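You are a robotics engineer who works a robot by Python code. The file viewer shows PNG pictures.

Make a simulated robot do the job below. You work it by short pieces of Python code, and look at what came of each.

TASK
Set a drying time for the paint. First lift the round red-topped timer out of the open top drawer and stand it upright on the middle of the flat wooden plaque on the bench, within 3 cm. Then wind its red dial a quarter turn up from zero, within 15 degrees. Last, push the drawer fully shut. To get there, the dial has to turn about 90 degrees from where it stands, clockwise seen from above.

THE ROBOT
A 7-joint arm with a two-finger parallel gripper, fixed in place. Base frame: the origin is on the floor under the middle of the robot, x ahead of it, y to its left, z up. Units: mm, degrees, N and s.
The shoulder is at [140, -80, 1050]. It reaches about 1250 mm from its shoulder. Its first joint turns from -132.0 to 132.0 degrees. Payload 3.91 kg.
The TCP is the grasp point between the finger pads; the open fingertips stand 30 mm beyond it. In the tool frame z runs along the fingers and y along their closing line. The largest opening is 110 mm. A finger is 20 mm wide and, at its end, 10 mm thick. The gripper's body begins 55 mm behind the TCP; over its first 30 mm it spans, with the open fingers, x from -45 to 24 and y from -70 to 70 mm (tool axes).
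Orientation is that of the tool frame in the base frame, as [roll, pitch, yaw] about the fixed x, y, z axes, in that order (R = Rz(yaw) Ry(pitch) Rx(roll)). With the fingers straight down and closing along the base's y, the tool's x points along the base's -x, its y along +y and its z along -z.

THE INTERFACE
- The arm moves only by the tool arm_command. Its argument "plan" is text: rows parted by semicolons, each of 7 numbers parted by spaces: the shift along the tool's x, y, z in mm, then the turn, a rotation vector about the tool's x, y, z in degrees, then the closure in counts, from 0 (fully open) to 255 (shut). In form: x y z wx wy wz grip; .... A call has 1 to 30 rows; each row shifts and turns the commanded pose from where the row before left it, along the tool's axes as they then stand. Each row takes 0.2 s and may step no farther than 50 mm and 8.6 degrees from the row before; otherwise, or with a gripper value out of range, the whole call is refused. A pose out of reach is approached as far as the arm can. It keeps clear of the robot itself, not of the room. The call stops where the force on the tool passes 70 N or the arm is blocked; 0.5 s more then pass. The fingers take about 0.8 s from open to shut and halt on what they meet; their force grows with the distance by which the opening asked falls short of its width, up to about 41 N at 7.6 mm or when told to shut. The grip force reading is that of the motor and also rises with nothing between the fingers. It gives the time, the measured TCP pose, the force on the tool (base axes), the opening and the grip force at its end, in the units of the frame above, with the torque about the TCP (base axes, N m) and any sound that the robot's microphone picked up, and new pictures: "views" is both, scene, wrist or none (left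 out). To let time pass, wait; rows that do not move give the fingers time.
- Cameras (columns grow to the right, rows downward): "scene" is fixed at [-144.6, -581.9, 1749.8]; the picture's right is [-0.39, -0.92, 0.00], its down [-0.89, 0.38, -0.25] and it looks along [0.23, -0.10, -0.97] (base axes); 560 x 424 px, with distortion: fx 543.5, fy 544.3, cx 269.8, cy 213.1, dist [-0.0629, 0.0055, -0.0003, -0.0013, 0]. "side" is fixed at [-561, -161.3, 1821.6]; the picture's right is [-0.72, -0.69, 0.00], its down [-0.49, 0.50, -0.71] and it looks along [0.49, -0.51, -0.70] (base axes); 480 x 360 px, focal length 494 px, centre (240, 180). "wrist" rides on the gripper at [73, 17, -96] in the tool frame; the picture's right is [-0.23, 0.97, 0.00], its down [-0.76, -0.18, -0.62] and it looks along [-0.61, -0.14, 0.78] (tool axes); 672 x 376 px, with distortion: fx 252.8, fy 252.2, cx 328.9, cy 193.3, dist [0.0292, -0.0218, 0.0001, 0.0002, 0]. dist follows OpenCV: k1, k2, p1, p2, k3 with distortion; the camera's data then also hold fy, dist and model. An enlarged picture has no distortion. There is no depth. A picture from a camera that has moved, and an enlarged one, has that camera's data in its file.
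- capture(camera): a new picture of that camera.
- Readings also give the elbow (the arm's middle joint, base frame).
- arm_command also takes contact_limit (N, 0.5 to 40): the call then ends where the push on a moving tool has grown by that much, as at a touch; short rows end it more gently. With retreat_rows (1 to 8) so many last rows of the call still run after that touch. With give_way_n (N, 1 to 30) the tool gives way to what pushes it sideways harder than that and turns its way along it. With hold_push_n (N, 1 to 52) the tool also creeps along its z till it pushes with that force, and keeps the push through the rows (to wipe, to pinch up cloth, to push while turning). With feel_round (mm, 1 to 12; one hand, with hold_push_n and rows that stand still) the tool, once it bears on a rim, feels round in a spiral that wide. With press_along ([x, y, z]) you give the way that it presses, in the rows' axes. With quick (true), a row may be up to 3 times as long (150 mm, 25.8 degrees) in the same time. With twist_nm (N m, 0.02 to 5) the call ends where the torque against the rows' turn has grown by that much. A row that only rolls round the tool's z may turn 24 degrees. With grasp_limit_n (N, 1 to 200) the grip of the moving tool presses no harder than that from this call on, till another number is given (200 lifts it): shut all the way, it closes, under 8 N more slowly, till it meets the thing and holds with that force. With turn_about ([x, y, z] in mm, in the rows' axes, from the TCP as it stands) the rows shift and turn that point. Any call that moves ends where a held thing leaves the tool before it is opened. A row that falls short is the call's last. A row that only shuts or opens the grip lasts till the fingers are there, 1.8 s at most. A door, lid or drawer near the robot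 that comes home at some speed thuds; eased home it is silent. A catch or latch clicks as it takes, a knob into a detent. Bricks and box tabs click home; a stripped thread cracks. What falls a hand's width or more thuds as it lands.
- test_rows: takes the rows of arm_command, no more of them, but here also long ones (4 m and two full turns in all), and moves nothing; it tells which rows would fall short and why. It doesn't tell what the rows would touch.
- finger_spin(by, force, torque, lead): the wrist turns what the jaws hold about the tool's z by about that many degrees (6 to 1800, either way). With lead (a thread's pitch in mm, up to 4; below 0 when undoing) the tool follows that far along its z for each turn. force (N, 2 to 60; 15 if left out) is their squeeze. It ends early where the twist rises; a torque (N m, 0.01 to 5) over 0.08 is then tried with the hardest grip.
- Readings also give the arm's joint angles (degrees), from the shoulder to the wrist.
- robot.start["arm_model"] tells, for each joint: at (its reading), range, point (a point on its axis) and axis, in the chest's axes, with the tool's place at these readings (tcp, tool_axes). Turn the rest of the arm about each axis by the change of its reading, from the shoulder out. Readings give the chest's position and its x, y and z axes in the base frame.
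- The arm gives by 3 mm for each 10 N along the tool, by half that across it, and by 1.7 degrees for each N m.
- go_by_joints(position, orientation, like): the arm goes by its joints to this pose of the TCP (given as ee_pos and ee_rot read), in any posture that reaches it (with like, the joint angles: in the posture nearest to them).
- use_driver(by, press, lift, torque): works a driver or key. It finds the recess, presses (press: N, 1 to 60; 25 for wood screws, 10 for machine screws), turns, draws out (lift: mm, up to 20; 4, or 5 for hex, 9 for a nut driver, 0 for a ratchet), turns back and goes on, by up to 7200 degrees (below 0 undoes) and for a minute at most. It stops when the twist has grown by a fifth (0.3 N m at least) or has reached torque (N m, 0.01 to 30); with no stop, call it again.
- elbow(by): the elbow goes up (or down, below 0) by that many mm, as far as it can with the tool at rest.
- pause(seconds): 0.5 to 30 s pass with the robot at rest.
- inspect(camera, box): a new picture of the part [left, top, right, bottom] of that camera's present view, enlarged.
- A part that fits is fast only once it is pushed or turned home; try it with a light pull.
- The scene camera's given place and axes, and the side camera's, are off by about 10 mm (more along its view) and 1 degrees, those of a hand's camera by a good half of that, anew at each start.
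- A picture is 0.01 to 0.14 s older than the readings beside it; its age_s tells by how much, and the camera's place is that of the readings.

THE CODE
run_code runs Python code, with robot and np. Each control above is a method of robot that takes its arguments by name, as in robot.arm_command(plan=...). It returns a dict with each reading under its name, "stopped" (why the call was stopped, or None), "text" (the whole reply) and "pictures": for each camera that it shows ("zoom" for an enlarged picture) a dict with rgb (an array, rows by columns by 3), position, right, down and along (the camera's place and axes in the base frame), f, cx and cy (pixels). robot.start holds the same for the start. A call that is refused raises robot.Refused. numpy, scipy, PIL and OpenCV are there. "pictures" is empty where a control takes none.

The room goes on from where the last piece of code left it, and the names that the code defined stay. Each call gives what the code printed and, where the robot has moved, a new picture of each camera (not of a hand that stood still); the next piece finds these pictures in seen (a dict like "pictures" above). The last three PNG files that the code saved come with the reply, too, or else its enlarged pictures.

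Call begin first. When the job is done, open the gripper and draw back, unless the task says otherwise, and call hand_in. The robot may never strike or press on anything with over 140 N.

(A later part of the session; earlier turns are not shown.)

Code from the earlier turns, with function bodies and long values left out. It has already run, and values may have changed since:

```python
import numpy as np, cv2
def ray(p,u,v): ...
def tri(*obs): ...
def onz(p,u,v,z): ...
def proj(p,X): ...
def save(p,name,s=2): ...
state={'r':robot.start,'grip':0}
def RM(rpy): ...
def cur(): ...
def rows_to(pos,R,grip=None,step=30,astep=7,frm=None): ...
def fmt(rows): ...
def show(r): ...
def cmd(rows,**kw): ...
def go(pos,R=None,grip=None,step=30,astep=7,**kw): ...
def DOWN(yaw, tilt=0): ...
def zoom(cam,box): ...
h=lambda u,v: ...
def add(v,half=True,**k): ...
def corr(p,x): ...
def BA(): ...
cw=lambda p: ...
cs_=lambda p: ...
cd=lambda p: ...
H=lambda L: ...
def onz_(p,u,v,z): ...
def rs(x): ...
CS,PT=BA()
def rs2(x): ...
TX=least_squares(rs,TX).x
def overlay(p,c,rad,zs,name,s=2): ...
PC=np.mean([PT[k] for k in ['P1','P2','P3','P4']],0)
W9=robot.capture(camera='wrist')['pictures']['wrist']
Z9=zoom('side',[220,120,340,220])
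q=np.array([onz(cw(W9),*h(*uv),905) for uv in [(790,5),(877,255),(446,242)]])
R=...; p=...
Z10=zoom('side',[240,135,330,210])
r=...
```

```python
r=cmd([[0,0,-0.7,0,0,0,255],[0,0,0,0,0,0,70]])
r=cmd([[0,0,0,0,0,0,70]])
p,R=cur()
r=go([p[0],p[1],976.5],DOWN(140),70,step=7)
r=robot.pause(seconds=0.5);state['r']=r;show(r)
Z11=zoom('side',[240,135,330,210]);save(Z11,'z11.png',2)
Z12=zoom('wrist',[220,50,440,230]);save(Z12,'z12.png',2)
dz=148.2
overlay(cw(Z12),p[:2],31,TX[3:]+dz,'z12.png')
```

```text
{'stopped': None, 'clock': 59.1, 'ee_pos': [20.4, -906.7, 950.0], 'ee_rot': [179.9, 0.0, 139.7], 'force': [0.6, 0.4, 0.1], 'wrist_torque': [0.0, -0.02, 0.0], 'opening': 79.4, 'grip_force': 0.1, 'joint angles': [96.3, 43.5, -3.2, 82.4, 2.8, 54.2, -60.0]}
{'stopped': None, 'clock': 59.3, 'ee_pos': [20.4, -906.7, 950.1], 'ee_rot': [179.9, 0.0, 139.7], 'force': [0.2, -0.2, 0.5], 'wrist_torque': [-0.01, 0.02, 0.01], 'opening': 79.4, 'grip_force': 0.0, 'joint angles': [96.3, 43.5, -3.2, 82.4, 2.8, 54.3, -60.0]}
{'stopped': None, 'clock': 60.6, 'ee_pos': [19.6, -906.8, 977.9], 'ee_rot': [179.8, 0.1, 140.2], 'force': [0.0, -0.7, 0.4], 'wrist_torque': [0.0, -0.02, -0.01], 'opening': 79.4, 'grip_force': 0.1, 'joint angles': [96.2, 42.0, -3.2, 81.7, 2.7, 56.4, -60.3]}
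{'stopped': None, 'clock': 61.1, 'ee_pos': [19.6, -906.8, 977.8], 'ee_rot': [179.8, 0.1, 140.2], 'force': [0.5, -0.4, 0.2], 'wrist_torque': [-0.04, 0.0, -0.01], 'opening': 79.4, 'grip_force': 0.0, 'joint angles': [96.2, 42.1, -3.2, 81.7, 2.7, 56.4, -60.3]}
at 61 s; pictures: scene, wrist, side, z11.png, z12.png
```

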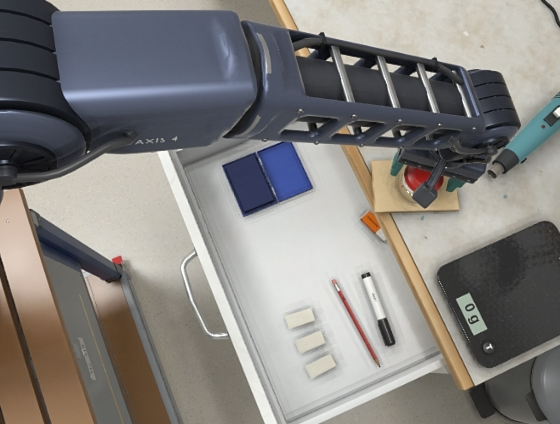

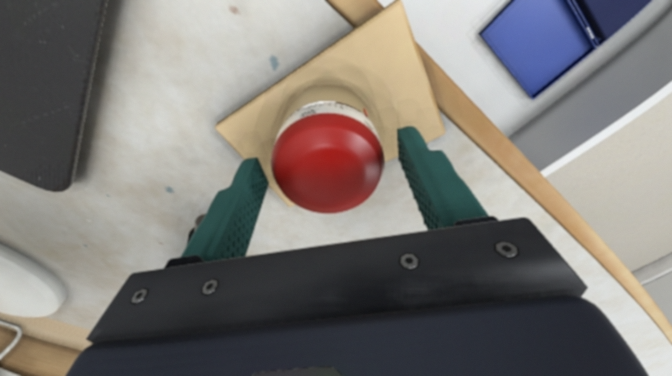

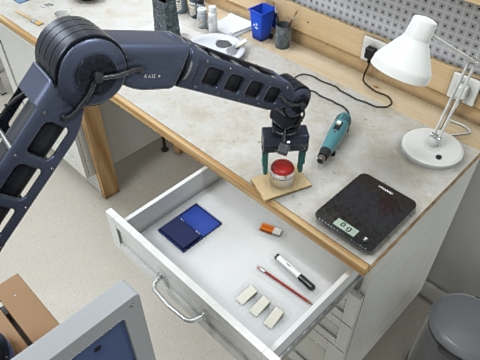

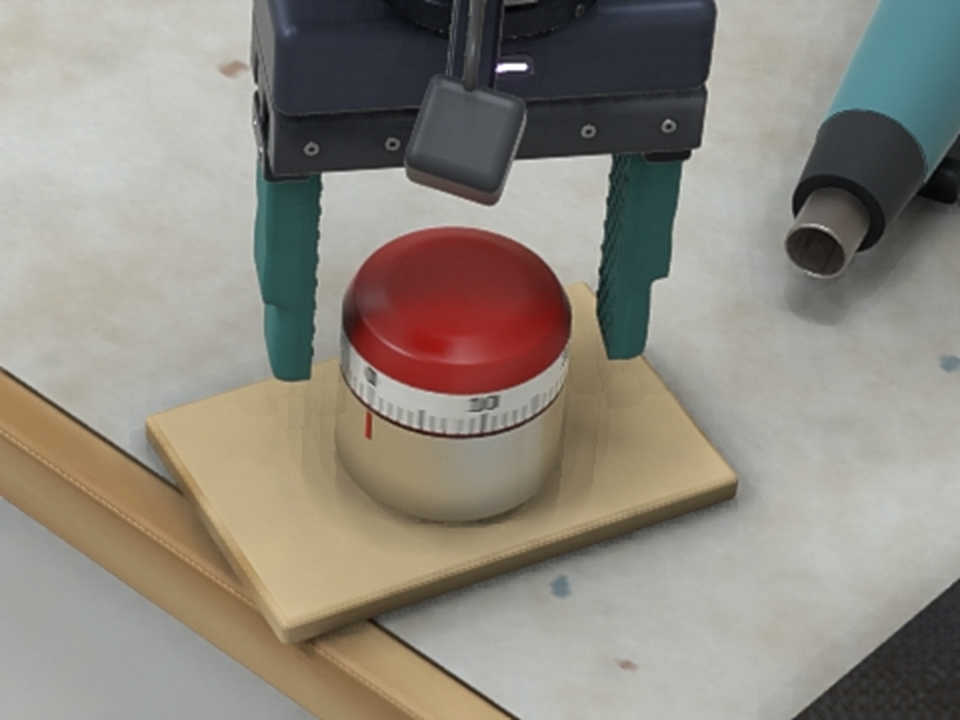

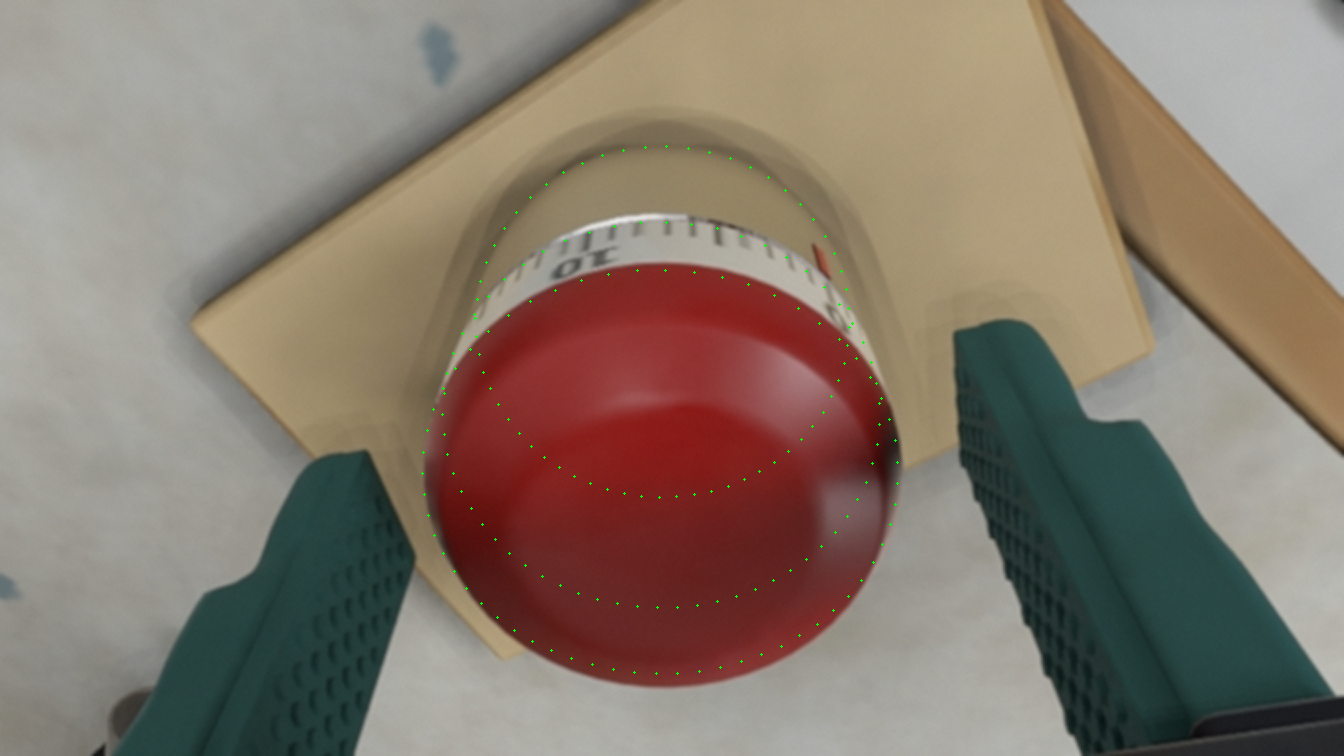

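```python
r=cmd([[0,0,0.5,0,0,0,70]])
r=cmd([[0,0,0,0,0,0,255]],grasp_limit_n=25)
r=robot.pause(seconds=0.6);state['r']=r;show(r)
yaw0=r['ee_rot'][2]
r=cmd([[0,0,0,0,0,0,255]]*5,hold_push_n=7)
r=cmd([[0,0,0,0,0,3,255]]*10,hold_push_n=7,twist_nm=0.5)
print(r['text'])
Z13=zoom('side',[250,150,316,200]);save(Z13,'z13.png',2)
Z14=zoom('wrist',[220,50,440,230]);save(Z14,'z14.png',2)
```

```text
{'stopped': None, 'clock': 61.4, 'ee_pos': [19.6, -906.8, 977.7], 'ee_rot': [179.8, 0.1, 140.2], 'force': [0.7, 0.6, -0.2], 'wrist_torque': [0.03, 0.0, 0.03], 'opening': 79.4, 'grip_force': 0.2, 'joint angles': [96.2, 42.1, -3.2, 81.7, 2.7, 56.4, -60.3]}
{'stopped': None, 'clock': 62.9, 'ee_pos': [19.1, -906.2, 976.3], 'ee_rot': [179.9, 0.1, 140.2], 'force': [-0.4, -0.3, 0.9], 'wrist_torque': [0.07, -0.02, 0.02], 'opening': 61.2, 'grip_force': 21.4, 'joint angles': [96.2, 42.0, -3.2, 81.8, 2.7, 56.2, -60.3]}
{'stopped': None, 'clock': 63.5, 'ee_pos': [19.1, -906.2, 976.3], 'ee_rot': [179.9, 0.1, 140.2], 'force': [-0.3, 0.4, 1.6], 'wrist_torque': [0.05, -0.02, 0.01], 'opening': 61.2, 'grip_force': 21.3, 'joint angles': [96.2, 42.0, -3.2, 81.8, 2.7, 56.2, -60.3]}
{'stopped': None, 'clock': 64.7, 'ee_pos': [19.1, -906.3, 976.2], 'ee_rot': [179.9, 0.1, 140.2], 'force': [0.1, 0.6, 7.1], 'wrist_torque': [0.14, -0.01, 0.02], 'opening': 61.2, 'grip_force': 21.2, 'joint angles': [96.2, 42.1, -3.2, 81.7, 2.7, 56.3, -60.3]}
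{'stopped': None, 'clock': 67.2, 'ee_pos': [18.8, -906.2, 976.2], 'ee_rot': [179.9, 0.3, 110.6], 'force': [-0.2, -2.7, 8.1], 'wrist_torque': [0.03, -0.03, 0.02], 'opening': 61.2, 'grip_force': 21.3, 'joint angles': [91.7, 42.4, -10.3, 81.8, 8.5, 56.4, -34.7]}
clock: 67.2
ee_pos: [18.8, -906.2, 976.2]
ee_rot: [179.9, 0.3, 110.6]
force: [-0.2, -2.7, 8.1]
wrist_torque: [0.03, -0.03, 0.02]
opening: 61.2
grip_force: 21.3
joint angles: [91.7, 42.4, -10.3, 81.8, 8.5, 56.4, -34.7]
elbow: [119.0, -477.7, 1420.4]
joints allow a turn about the tool's z of: [240.0, -170.0]
chest position: [139.9, -0.2, 1049.7]
chest axes: [[1.0, -0.0001, 0.0], [0.0001, 1.0, 0.0], [0.0, 0.0, 1.0]]
at 67 s; pictures: scene, wrist, side, z13.png, z14.png
```

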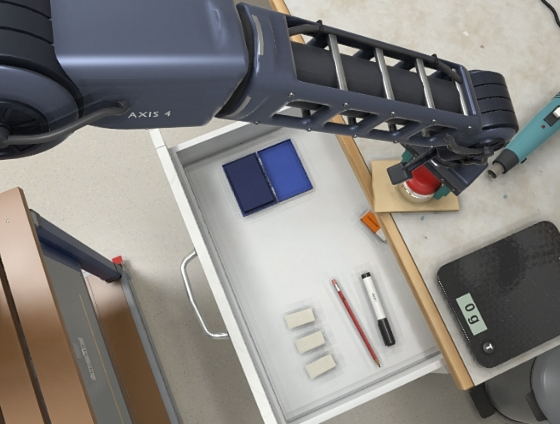

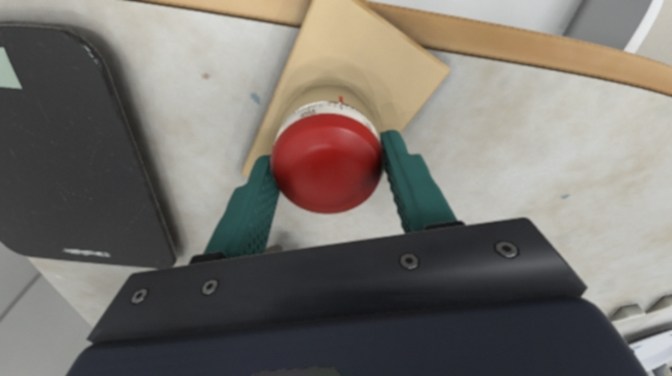

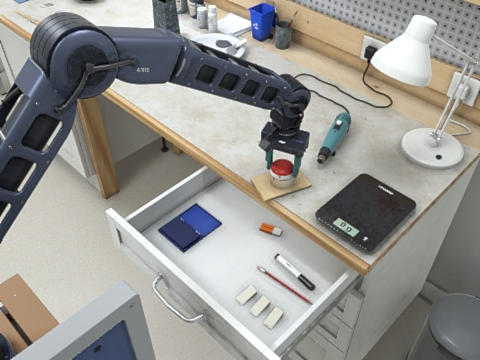

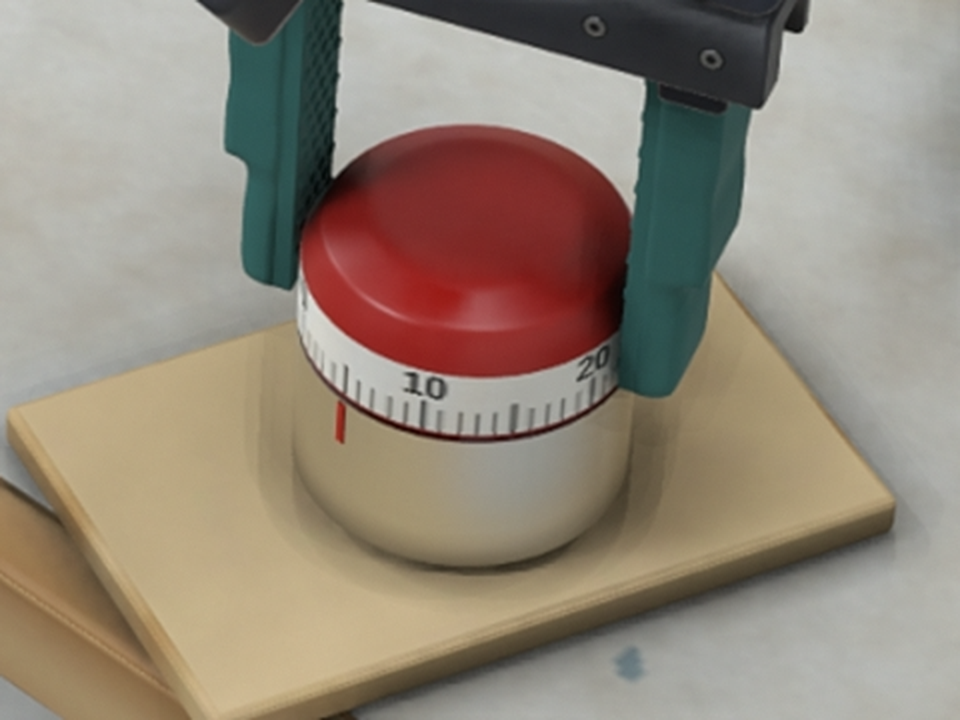

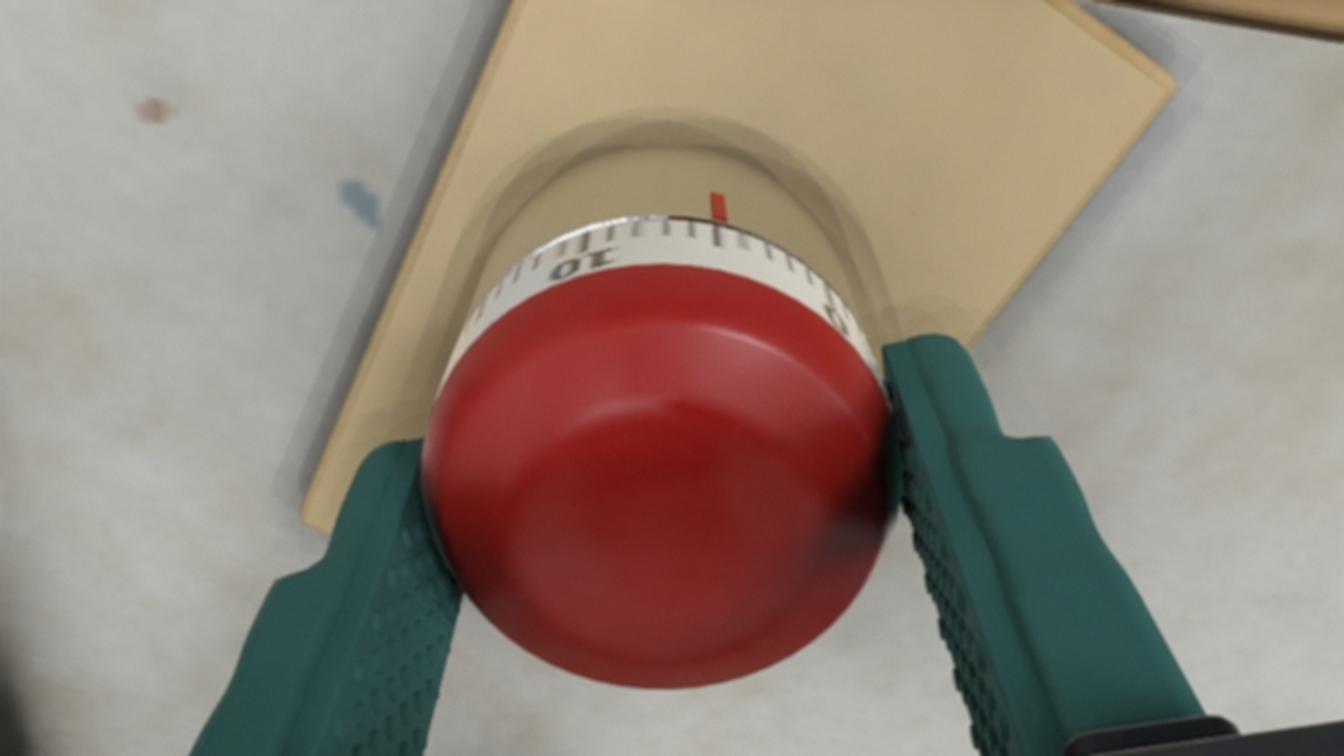

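```python
r=cmd([[0,0,0,0,0,3.05,255]]*20,hold_push_n=7,twist_nm=0.5)
print(r['text'])
Z15=zoom('side',[250,150,316,200]);save(Z15,'z15.png',2)
Z16=zoom('wrist',[220,50,440,230]);save(Z16,'z16.png',2)
```

```text
{'stopped': None, 'clock': 71.7, 'ee_pos': [20.0, -906.5, 976.2], 'ee_rot': [-179.9, 0.1, 49.4], 'force': [-1.7, 1.9, 7.2], 'wrist_torque': [0.01, 0.02, 0.0], 'opening': 61.2, 'grip_force': 21.8, 'joint angles': [82.7, 44.4, -25.0, 81.7, 20.2, 58.3, 18.7]}
clock: 71.7
ee_pos: [20.0, -906.5, 976.2]
ee_rot: [-179.9, 0.1, 49.4]
force: [-1.7, 1.9, 7.2]
wrist_torque: [0.01, 0.02, 0.0]
opening: 61.2
grip_force: 21.8
joint angles: [82.7, 44.4, -25.0, 81.7, 20.2, 58.3, 18.7]
elbow: [173.5, -486.0, 1410.6]
joints allow a turn about the tool's z of: [180.0, -230.0]
chest position: [139.9, -0.2, 1049.7]
chest axes: [[1.0, -0.0001, 0.0], [0.0001, 1.0, -0.0001], [0.0, 0.0001, 1.0]]
at 72 s; pictures: scene, wrist, side, z15.png, z16.png
```

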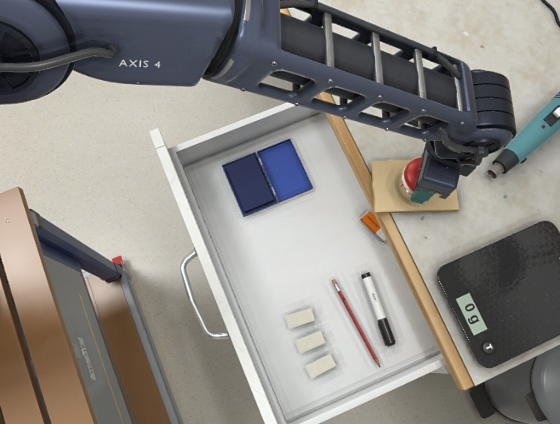

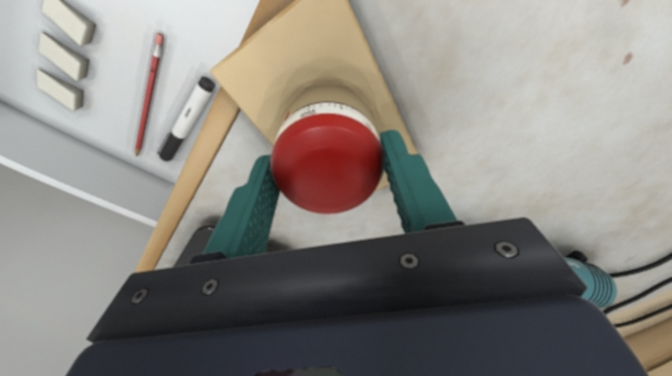

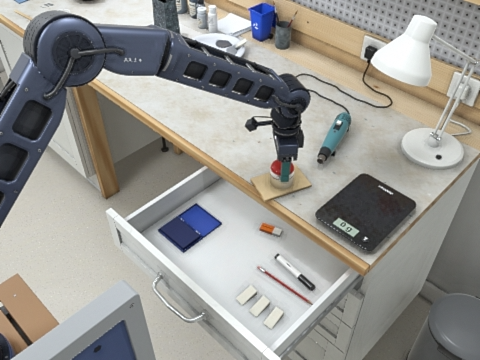

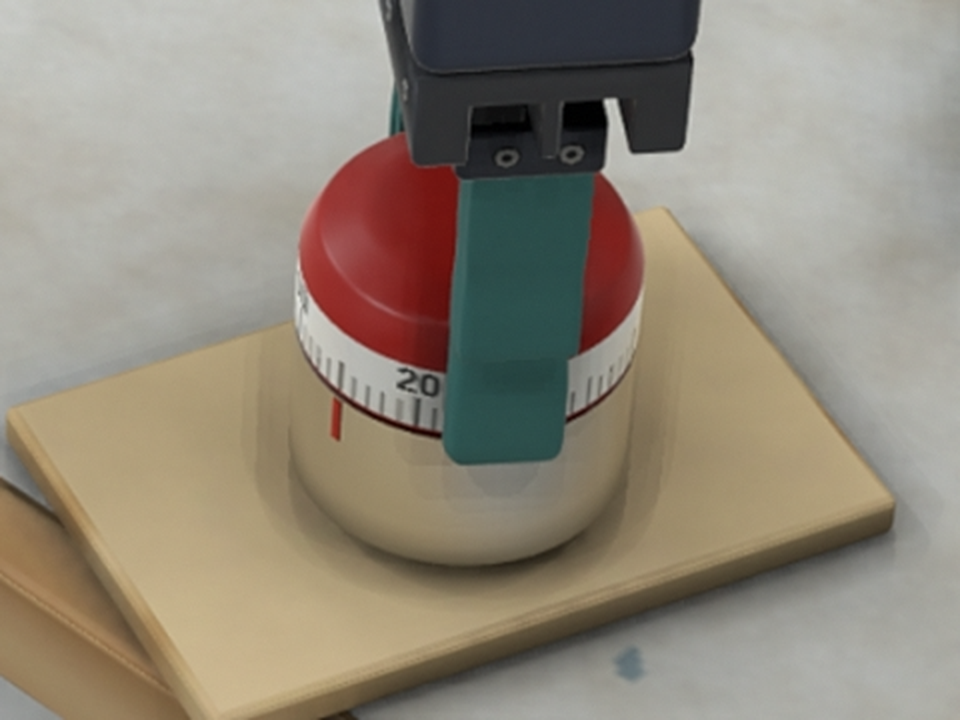

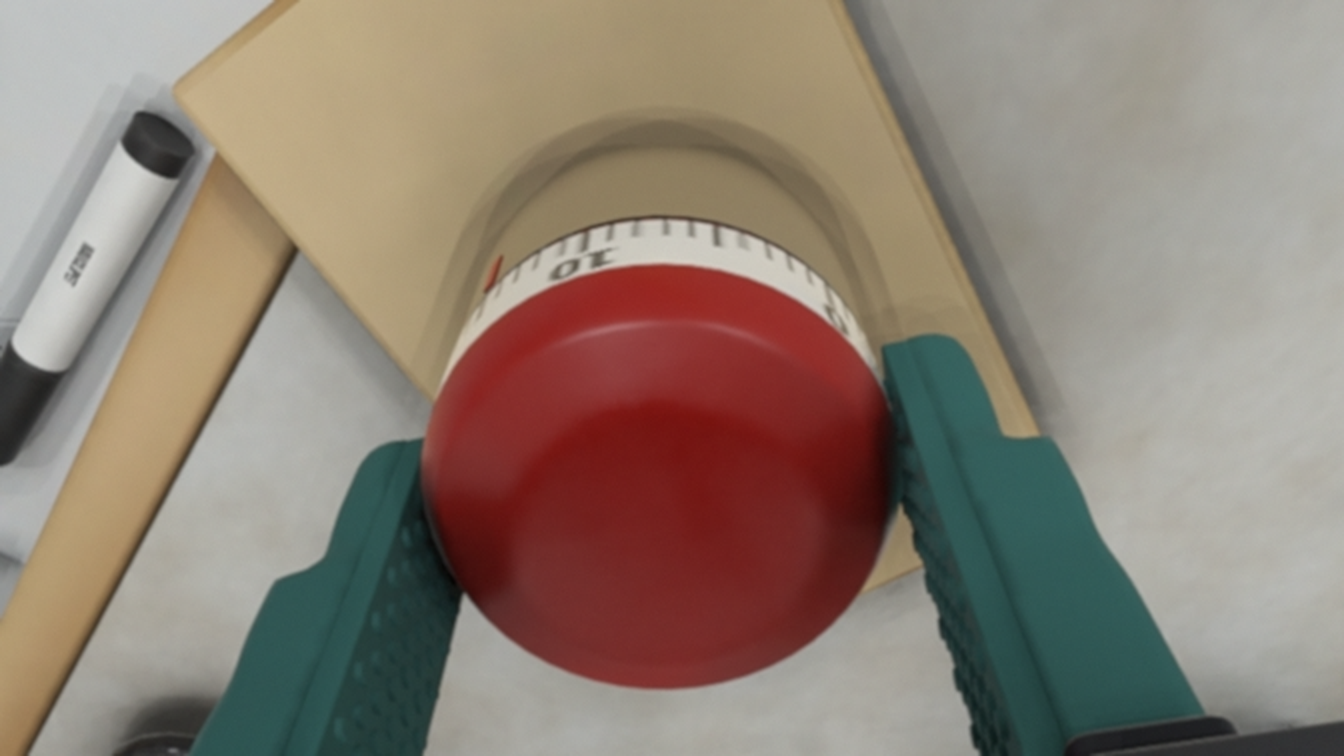

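```python
r=cmd([[0,0,-1.6,0,0,0,255],[0,0,0,0,0,0,255]])
r=cmd([[0,0,0,0,0,0,50]])
p,R=cur()
r=go(p+[0,0,70],R,50,step=15)
Z17=zoom('side',[250,150,316,200]);save(Z17,'z17.png',2)
r=go([0,-600,1000],DOWN(90),255,step=35)
pl=rows_to([-15,-455,900],DOWN(90,2),255)+rows_to([-15,-455,816],DOWN(90,2),255,frm=(np.array([-15,-455,900.]),DOWN(90,2)))
print(robot.test_rows(plan=fmt(pl))['text'])
```

```text
{'stopped': None, 'clock': 72.2, 'ee_pos': [20.1, -906.2, 976.3], 'ee_rot': [179.8, 0.2, 49.2], 'force': [-0.8, -1.7, 3.9], 'wrist_torque': [-0.06, 0.04, 0.0], 'opening': 61.2, 'grip_force': 22.3, 'joint angles': [82.7, 44.3, -25.0, 81.9, 20.3, 58.0, 18.7]}
{'stopped': None, 'clock': 73.1, 'ee_pos': [20.1, -906.3, 975.8], 'ee_rot': [179.8, 0.1, 49.2], 'force': [-0.3, -0.1, 0.2], 'wrist_torque': [0.01, 0.02, -0.05], 'opening': 88.2, 'grip_force': 0.1, 'joint angles': [82.7, 44.4, -24.9, 81.8, 20.4, 58.2, 18.7]}
{'stopped': None, 'clock': 74.7, 'ee_pos': [18.9, -905.9, 1045.2], 'ee_rot': [179.8, 0.1, 49.2], 'force': [-0.6, 0.0, -0.6], 'wrist_torque': [-0.03, 0.0, 0.01], 'opening': 88.2, 'grip_force': 0.0, 'joint angles': [82.0, 41.0, -26.3, 79.4, 18.9, 63.9, 19.8]}
{'stopped': None, 'clock': 77.4, 'ee_pos': [2.6, -601.0, 998.7], 'ee_rot': [-179.9, 0.1, 90.3], 'force': [-0.8, -0.4, 0.4], 'wrist_torque': [0.01, -0.01, 0.0], 'opening': 16.0, 'grip_force': 0.1, 'joint angles': [85.3, 16.2, -22.0, 125.0, 9.3, 40.1, -23.8]}
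every row is in reach
at 77 s; pictures: scene, wrist, side, z17.png
```

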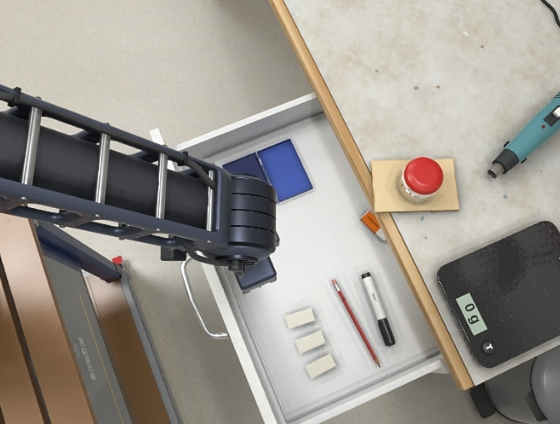

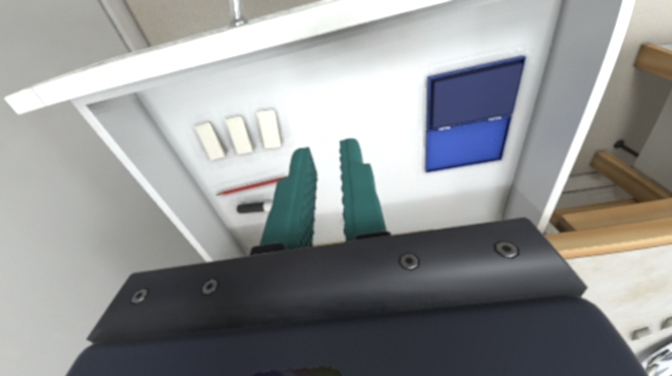

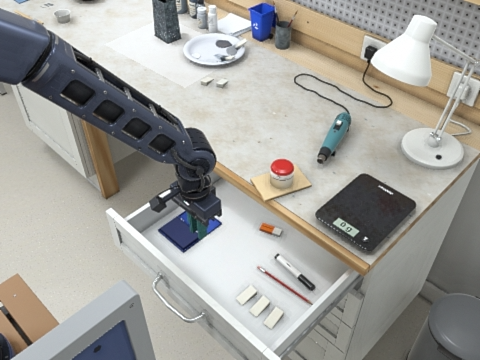

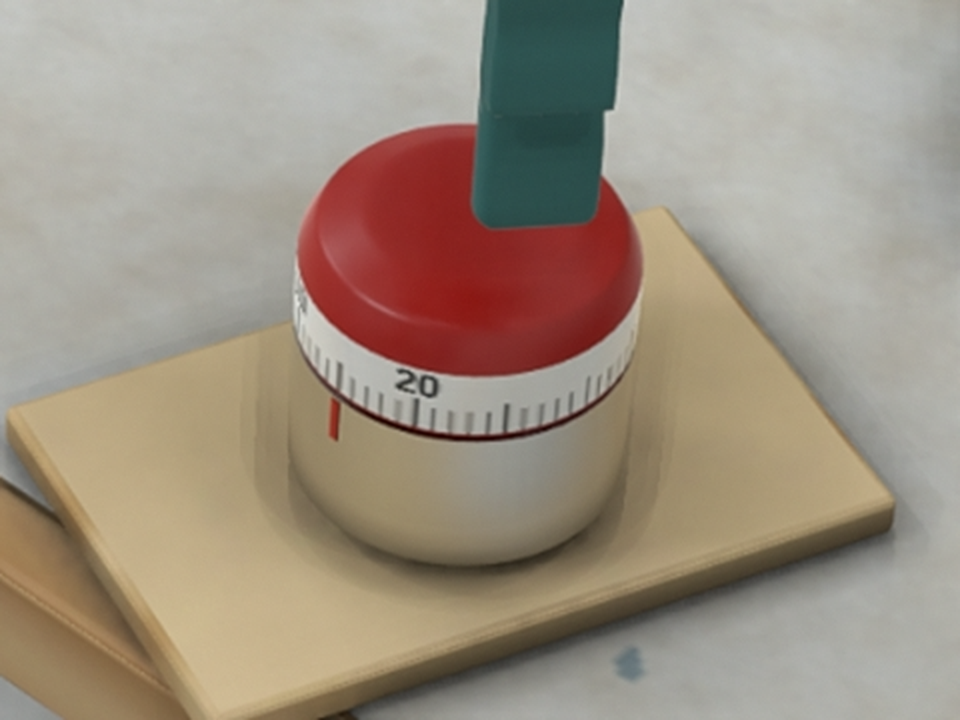

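```python
r=go([0,-458,930],DOWN(90,1),255,step=25)
r=go([0,-458,865],DOWN(90,1),255,step=20)
r=go([0,-458,818],DOWN(90,1),255,step=10,contact_limit=6)
W18=robot.capture(camera='wrist')['pictures']['wrist'];save(W18,'w18.png')
if not r['stopped']:
    r=go([0,-560,818],DOWN(90,6),255,step=6,contact_limit=15)
```

```text
{'stopped': None, 'clock': 79.9, 'ee_pos': [0.6, -459.4, 934.7], 'ee_rot': [-179.7, 0.6, 89.9], 'force': [-0.7, 0.3, -0.6], 'wrist_torque': [-0.01, 0.02, -0.04], 'opening': 0.2, 'grip_force': 23.5, 'joint angles': [88.3, 12.1, -23.3, 143.6, 11.2, 25.0, -31.0]}
{'stopped': None, 'clock': 81.1, 'ee_pos': [-1.2, -455.4, 863.1], 'ee_rot': [179.9, 1.0, 89.8], 'force': [-0.1, -1.3, 0.5], 'wrist_torque': [-0.06, -0.02, 0.0], 'opening': 0.2, 'grip_force': 23.2, 'joint angles': [98.9, 20.9, -12.9, 145.2, 20.7, 14.2, -40.9]}
{'stopped': None, 'clock': 83.4, 'ee_pos': [-1.2, -460.3, 818.7], 'ee_rot': [179.9, 1.0, 89.8], 'force': [-0.1, 0.4, -0.7], 'wrist_torque': [0.02, 0.0, 0.02], 'opening': 0.2, 'grip_force': 22.1, 'joint angles': [105.0, 27.3, -6.0, 144.8, 24.1, 7.6, -44.0]}
{'stopped': None, 'clock': 87.9, 'ee_pos': [0.5, -557.1, 816.8], 'ee_rot': [-179.9, 6.0, 90.2], 'force': [1.1, 4.4, 0.4], 'wrist_torque': [0.04, -0.03, 0.03], 'opening': 0.2, 'grip_force': 23.4, 'joint angles': [103.2, 30.5, -4.2, 135.5, 25.3, 9.2, -41.8]}
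at 88 s; pictures: scene, wrist, side, w18.png
```

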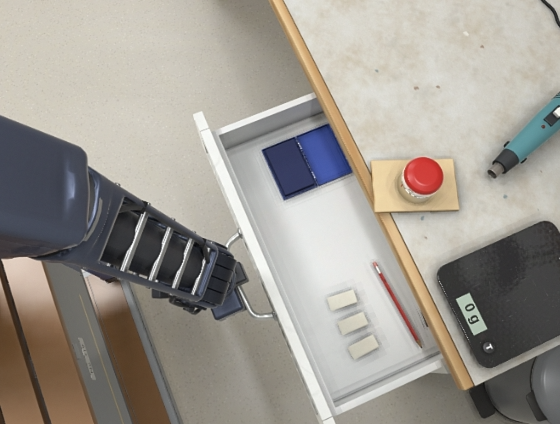

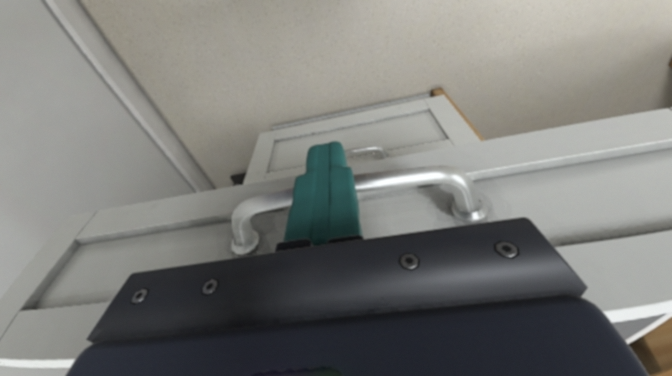

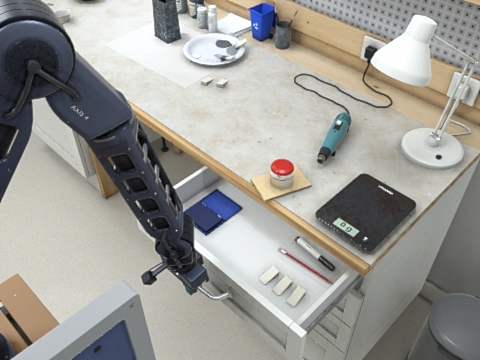

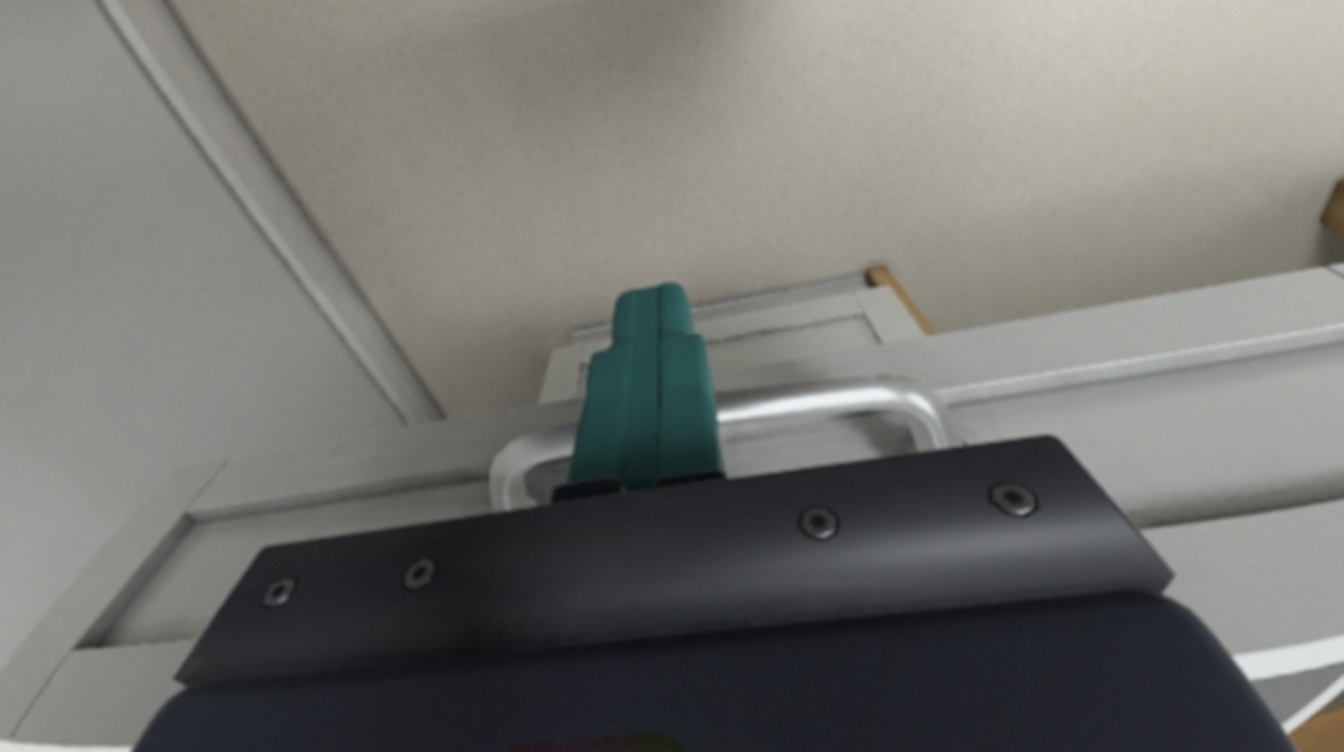

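```python
r=go([0,-730,811],DOWN(90,20),255,step=6,contact_limit=12)
Z19=zoom('side',[150,150,390,330]);save(Z19,'z19.png',2)
```

```text
{'stopped': None, 'clock': 95.4, 'ee_pos': [1.3, -731.6, 811.9], 'ee_rot': [180.0, 19.6, 89.8], 'force': [-0.8, 4.3, -1.7], 'wrist_torque': [0.14, 0.0, 0.03], 'opening': 0.2, 'grip_force': 23.7, 'joint angles': [107.2, 37.9, 4.7, 119.8, 27.4, 3.7, -40.9]}
at 95 s; pictures: scene, wrist, side, z19.png
```

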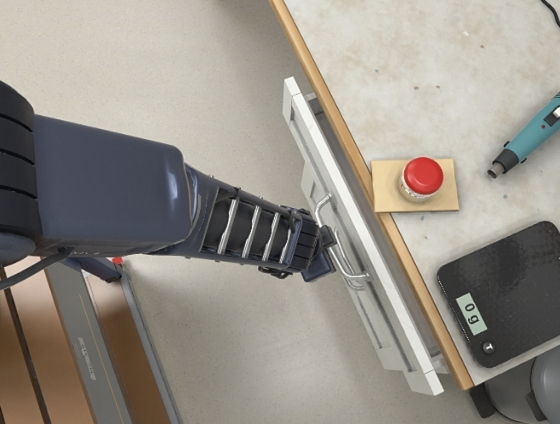

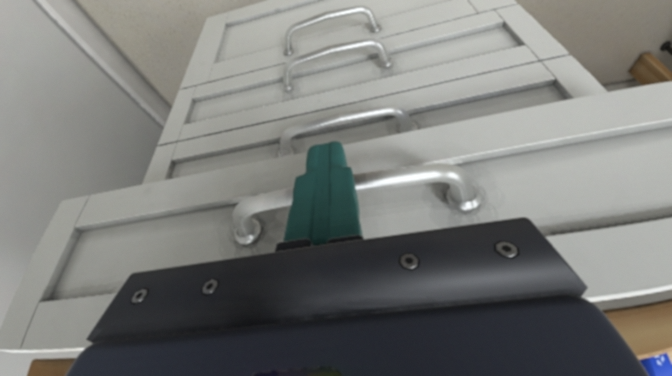

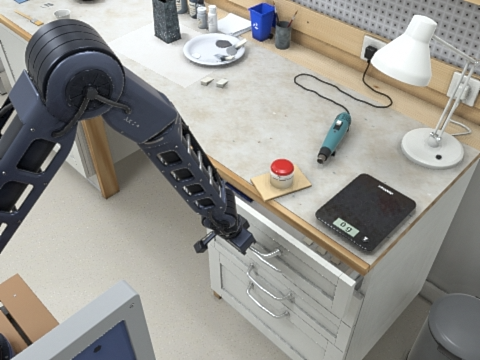

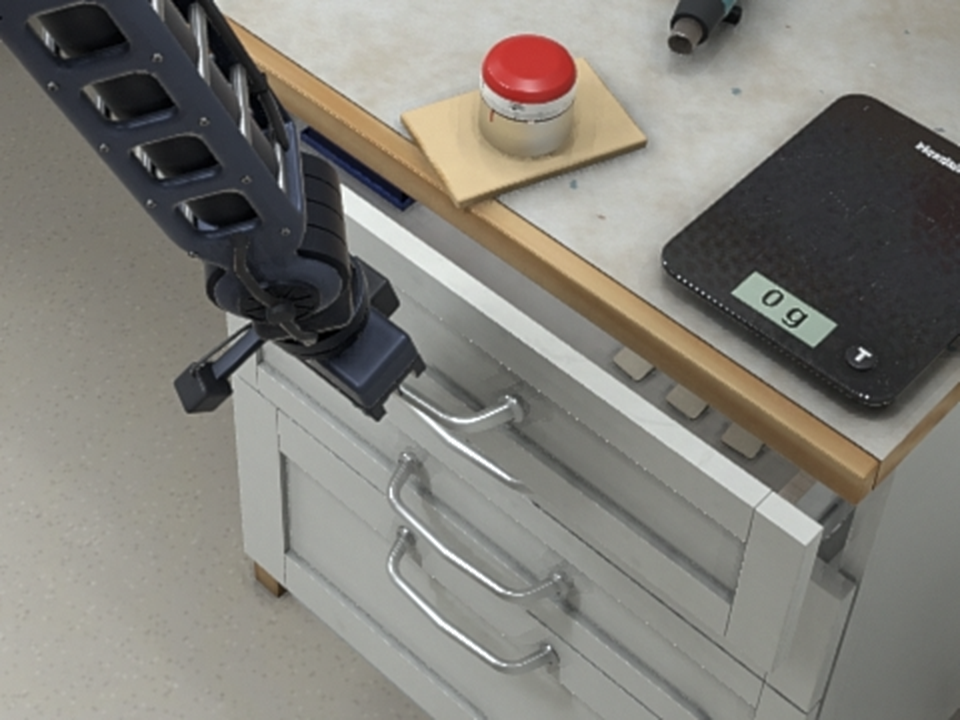

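```python
r=go([0,-797,811],DOWN(90,21),255,step=2.5,contact_limit=9)
print(r['text'])
r=robot.pause(seconds=0.5);state['r']=r;show(r)
Z20=zoom('side',[270,225,390,345]);save(Z20,'z20.png',2)
```

```text
{'stopped': None, 'clock': 101.6, 'ee_pos': [3.4, -797.2, 811.2], 'ee_rot': [-179.6, 21.1, 90.3], 'force': [0.0, 0.2, 0.0], 'wrist_torque': [-0.03, -0.01, -0.01], 'opening': 0.2, 'grip_force': 22.8, 'joint angles': [103.0, 41.4, 1.4, 111.5, 27.1, 7.2, -38.9]}
  >> heard: click
clock: 101.6
ee_pos: [3.4, -797.2, 811.2]
ee_rot: [-179.6, 21.1, 90.3]
force: [0.0, 0.2, 0.0]
wrist_torque: [-0.03, -0.01, -0.01]
opening: 0.2
grip_force: 22.8
joint angles: [103.0, 41.4, 1.4, 111.5, 27.1, 7.2, -38.9]
elbow: [52.3, -462.7, 1425.0]
joints allow a turn about the tool's z of: [250.0, -220.0]
chest position: [139.9, -0.3, 1049.7]
chest axes: [[1.0, -0.0001, 0.0], [0.0001, 1.0, 0.0001], [0.0, -0.0001, 1.0]]
heard: click
{'stopped': None, 'clock': 102.1, 'ee_pos': [3.4, -797.1, 811.2], 'ee_rot': [-179.6, 21.1, 90.3], 'force': [1.0, 0.6, 0.6], 'wrist_torque': [0.0, -0.01, -0.01], 'opening': 0.2, 'grip_force': 22.7, 'joint angles': [103.0, 41.3, 1.4, 111.5, 27.1, 7.2, -38.9]}
at 102 s; pictures: scene, wrist, side, z20.png
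```

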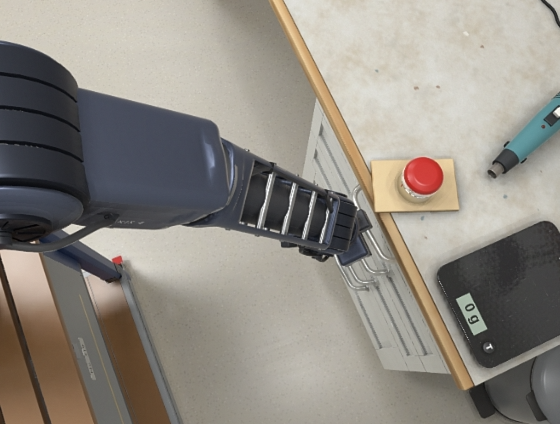

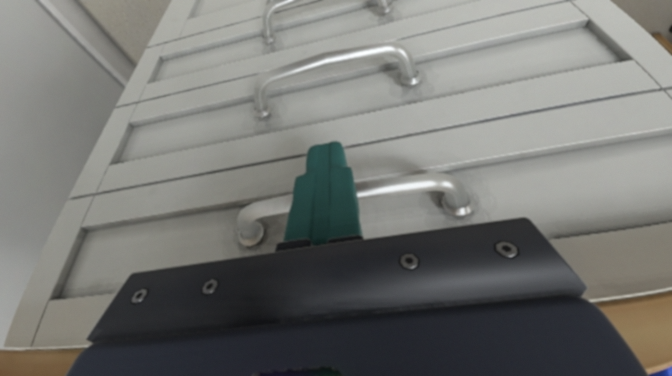

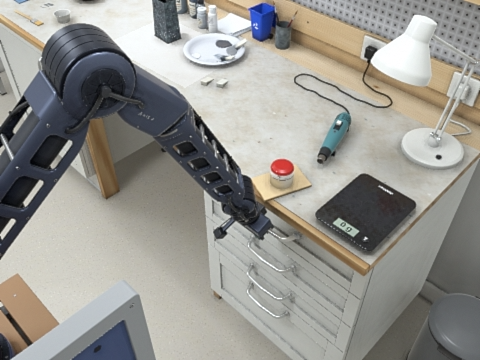

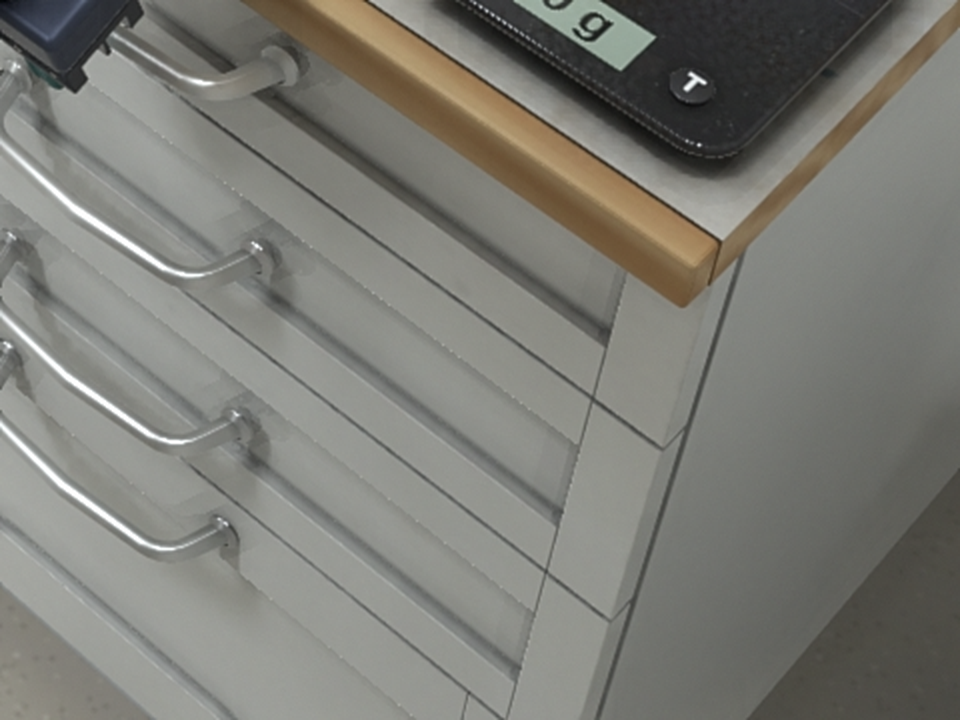

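```python
r=go([0,-700,840],DOWN(90,15),255,step=20)
r=go([20,-600,1080],DOWN(90,0),0,step=30,grasp_limit_n=200)
r=robot.pause(seconds=0.8);state['r']=r;show(r)
Z21=zoom('side',[245,148,320,205]);save(Z21,'z21.png',2)
Z22=zoom('scene',[362,140,472,225]);save(Z22,'z22.png',2)
Z23=zoom('side',[190,180,400,350]);save(Z23,'z23.png',2)
overlay(cs_(Z22),PC[:2],31,[908,943,959],'z22.png')
```

```text
{'stopped': None, 'clock': 103.9, 'ee_pos': [-1.3, -700.8, 838.8], 'ee_rot': [179.6, 15.2, 90.1], 'force': [-0.2, 0.7, -0.3], 'wrist_torque': [0.0, 0.02, 0.0], 'opening': 0.2, 'grip_force': 23.5, 'joint angles': [101.9, 33.9, -2.6, 121.9, 29.9, 10.9, -42.8]}
{'stopped': None, 'clock': 106.3, 'ee_pos': [17.6, -600.4, 1080.7], 'ee_rot': [-179.7, 0.2, 89.9], 'force': [-1.0, -0.1, 0.2], 'wrist_torque': [0.0, -0.03, -0.02], 'opening': 109.6, 'grip_force': 0.1, 'joint angles': [81.1, 9.5, -24.0, 121.8, 4.9, 49.3, -17.9]}
{'stopped': None, 'clock': 107.1, 'ee_pos': [17.5, -600.5, 1080.3], 'ee_rot': [-179.7, 0.1, 89.9], 'force': [-0.3, 0.8, -0.1], 'wrist_torque': [0.04, -0.01, 0.01], 'opening': 109.6, 'grip_force': 0.0, 'joint angles': [81.1, 9.6, -24.0, 121.8, 4.9, 49.3, -18.0]}
at 107 s; pictures: scene, wrist, side, z21.png, z23.png, z22.png
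```

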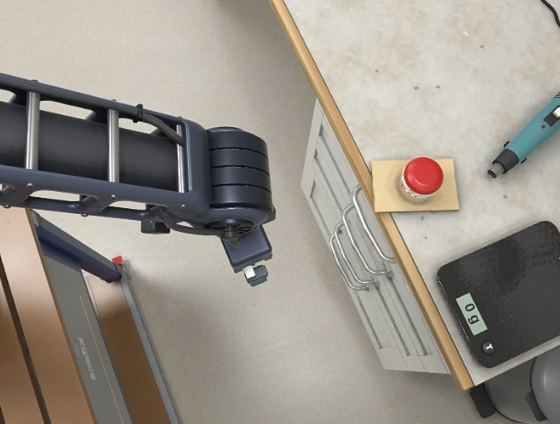

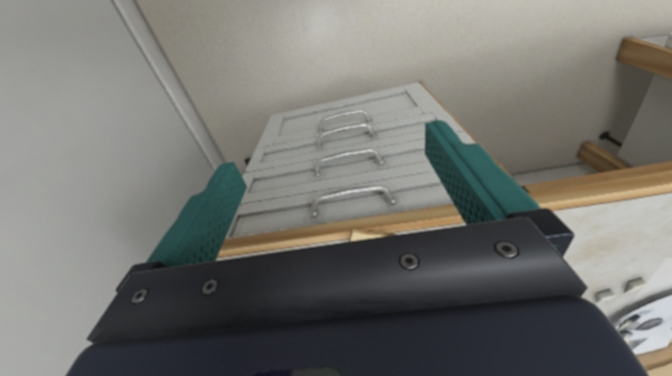

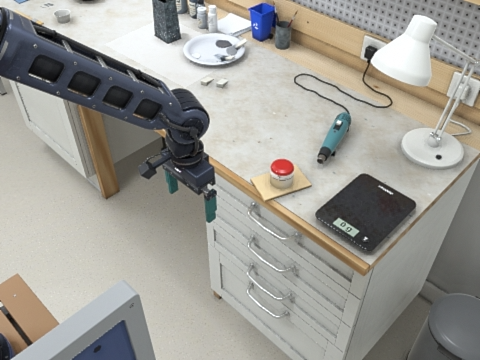

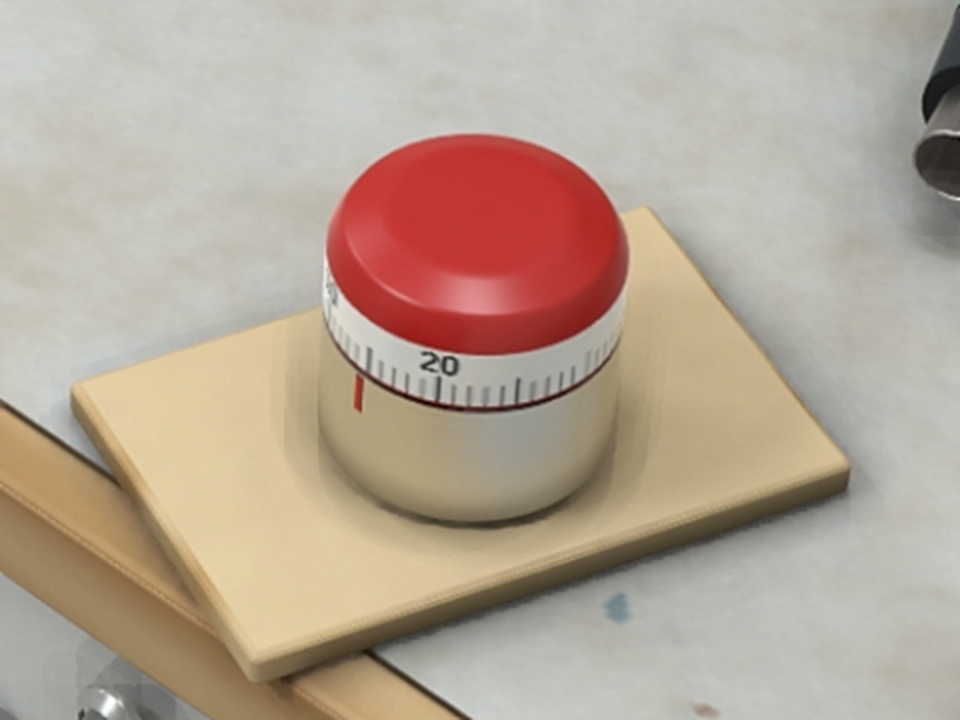

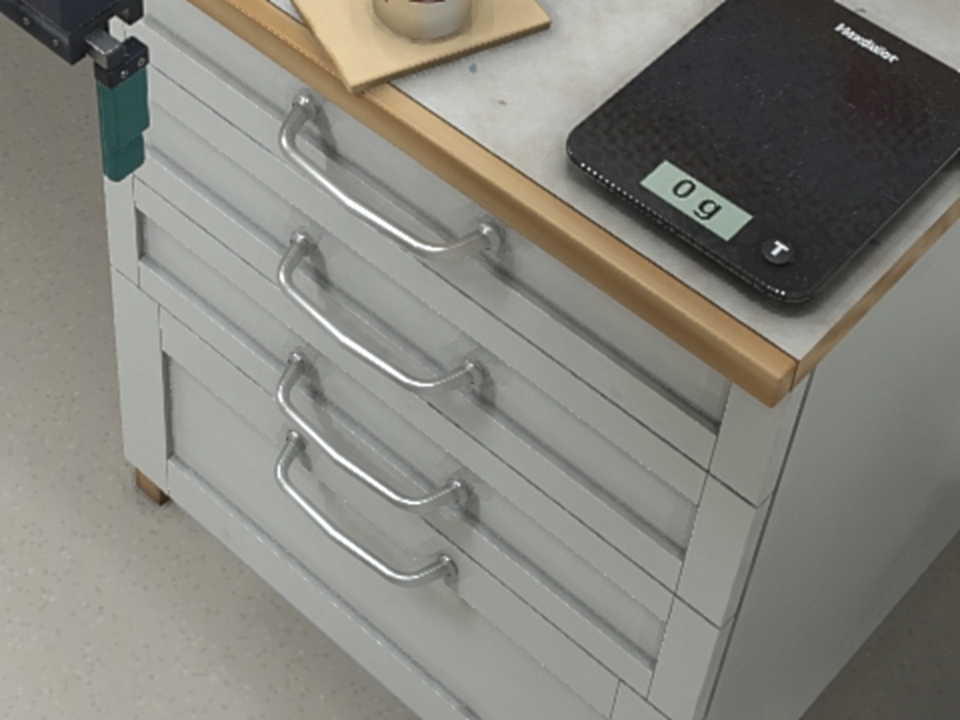

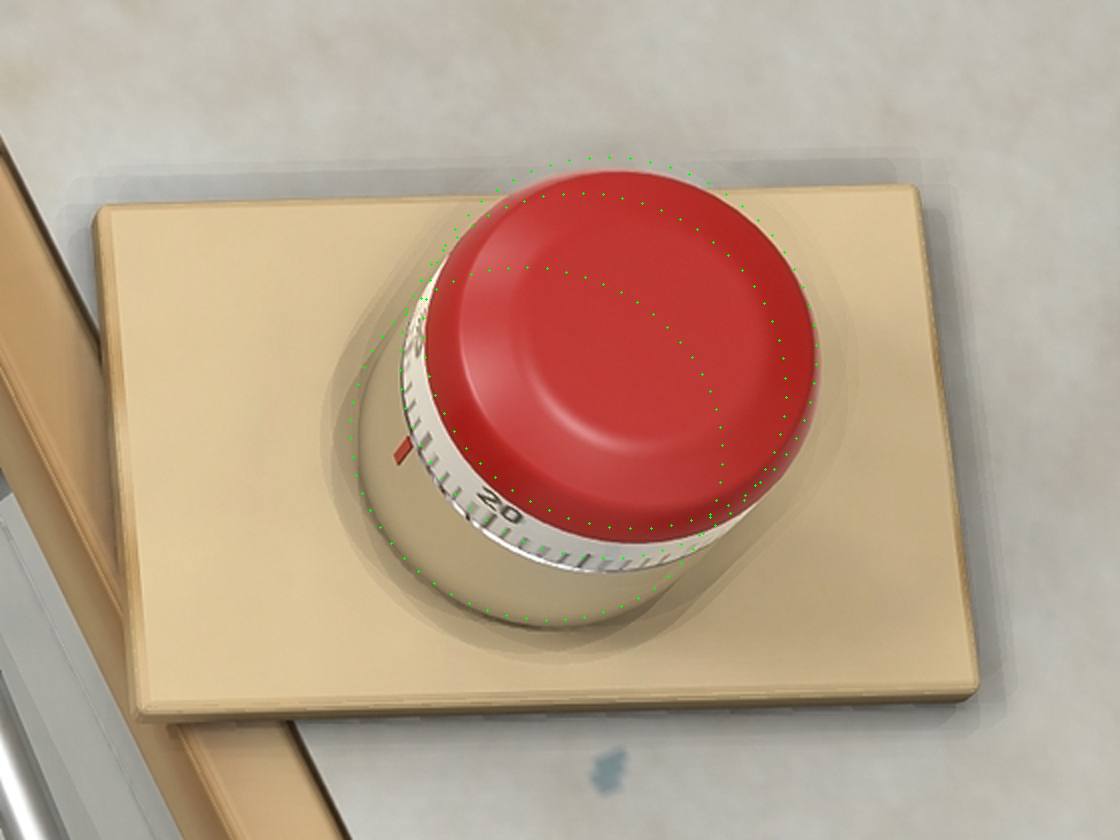

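Request:
hand_in()

```text
Handed in.
```

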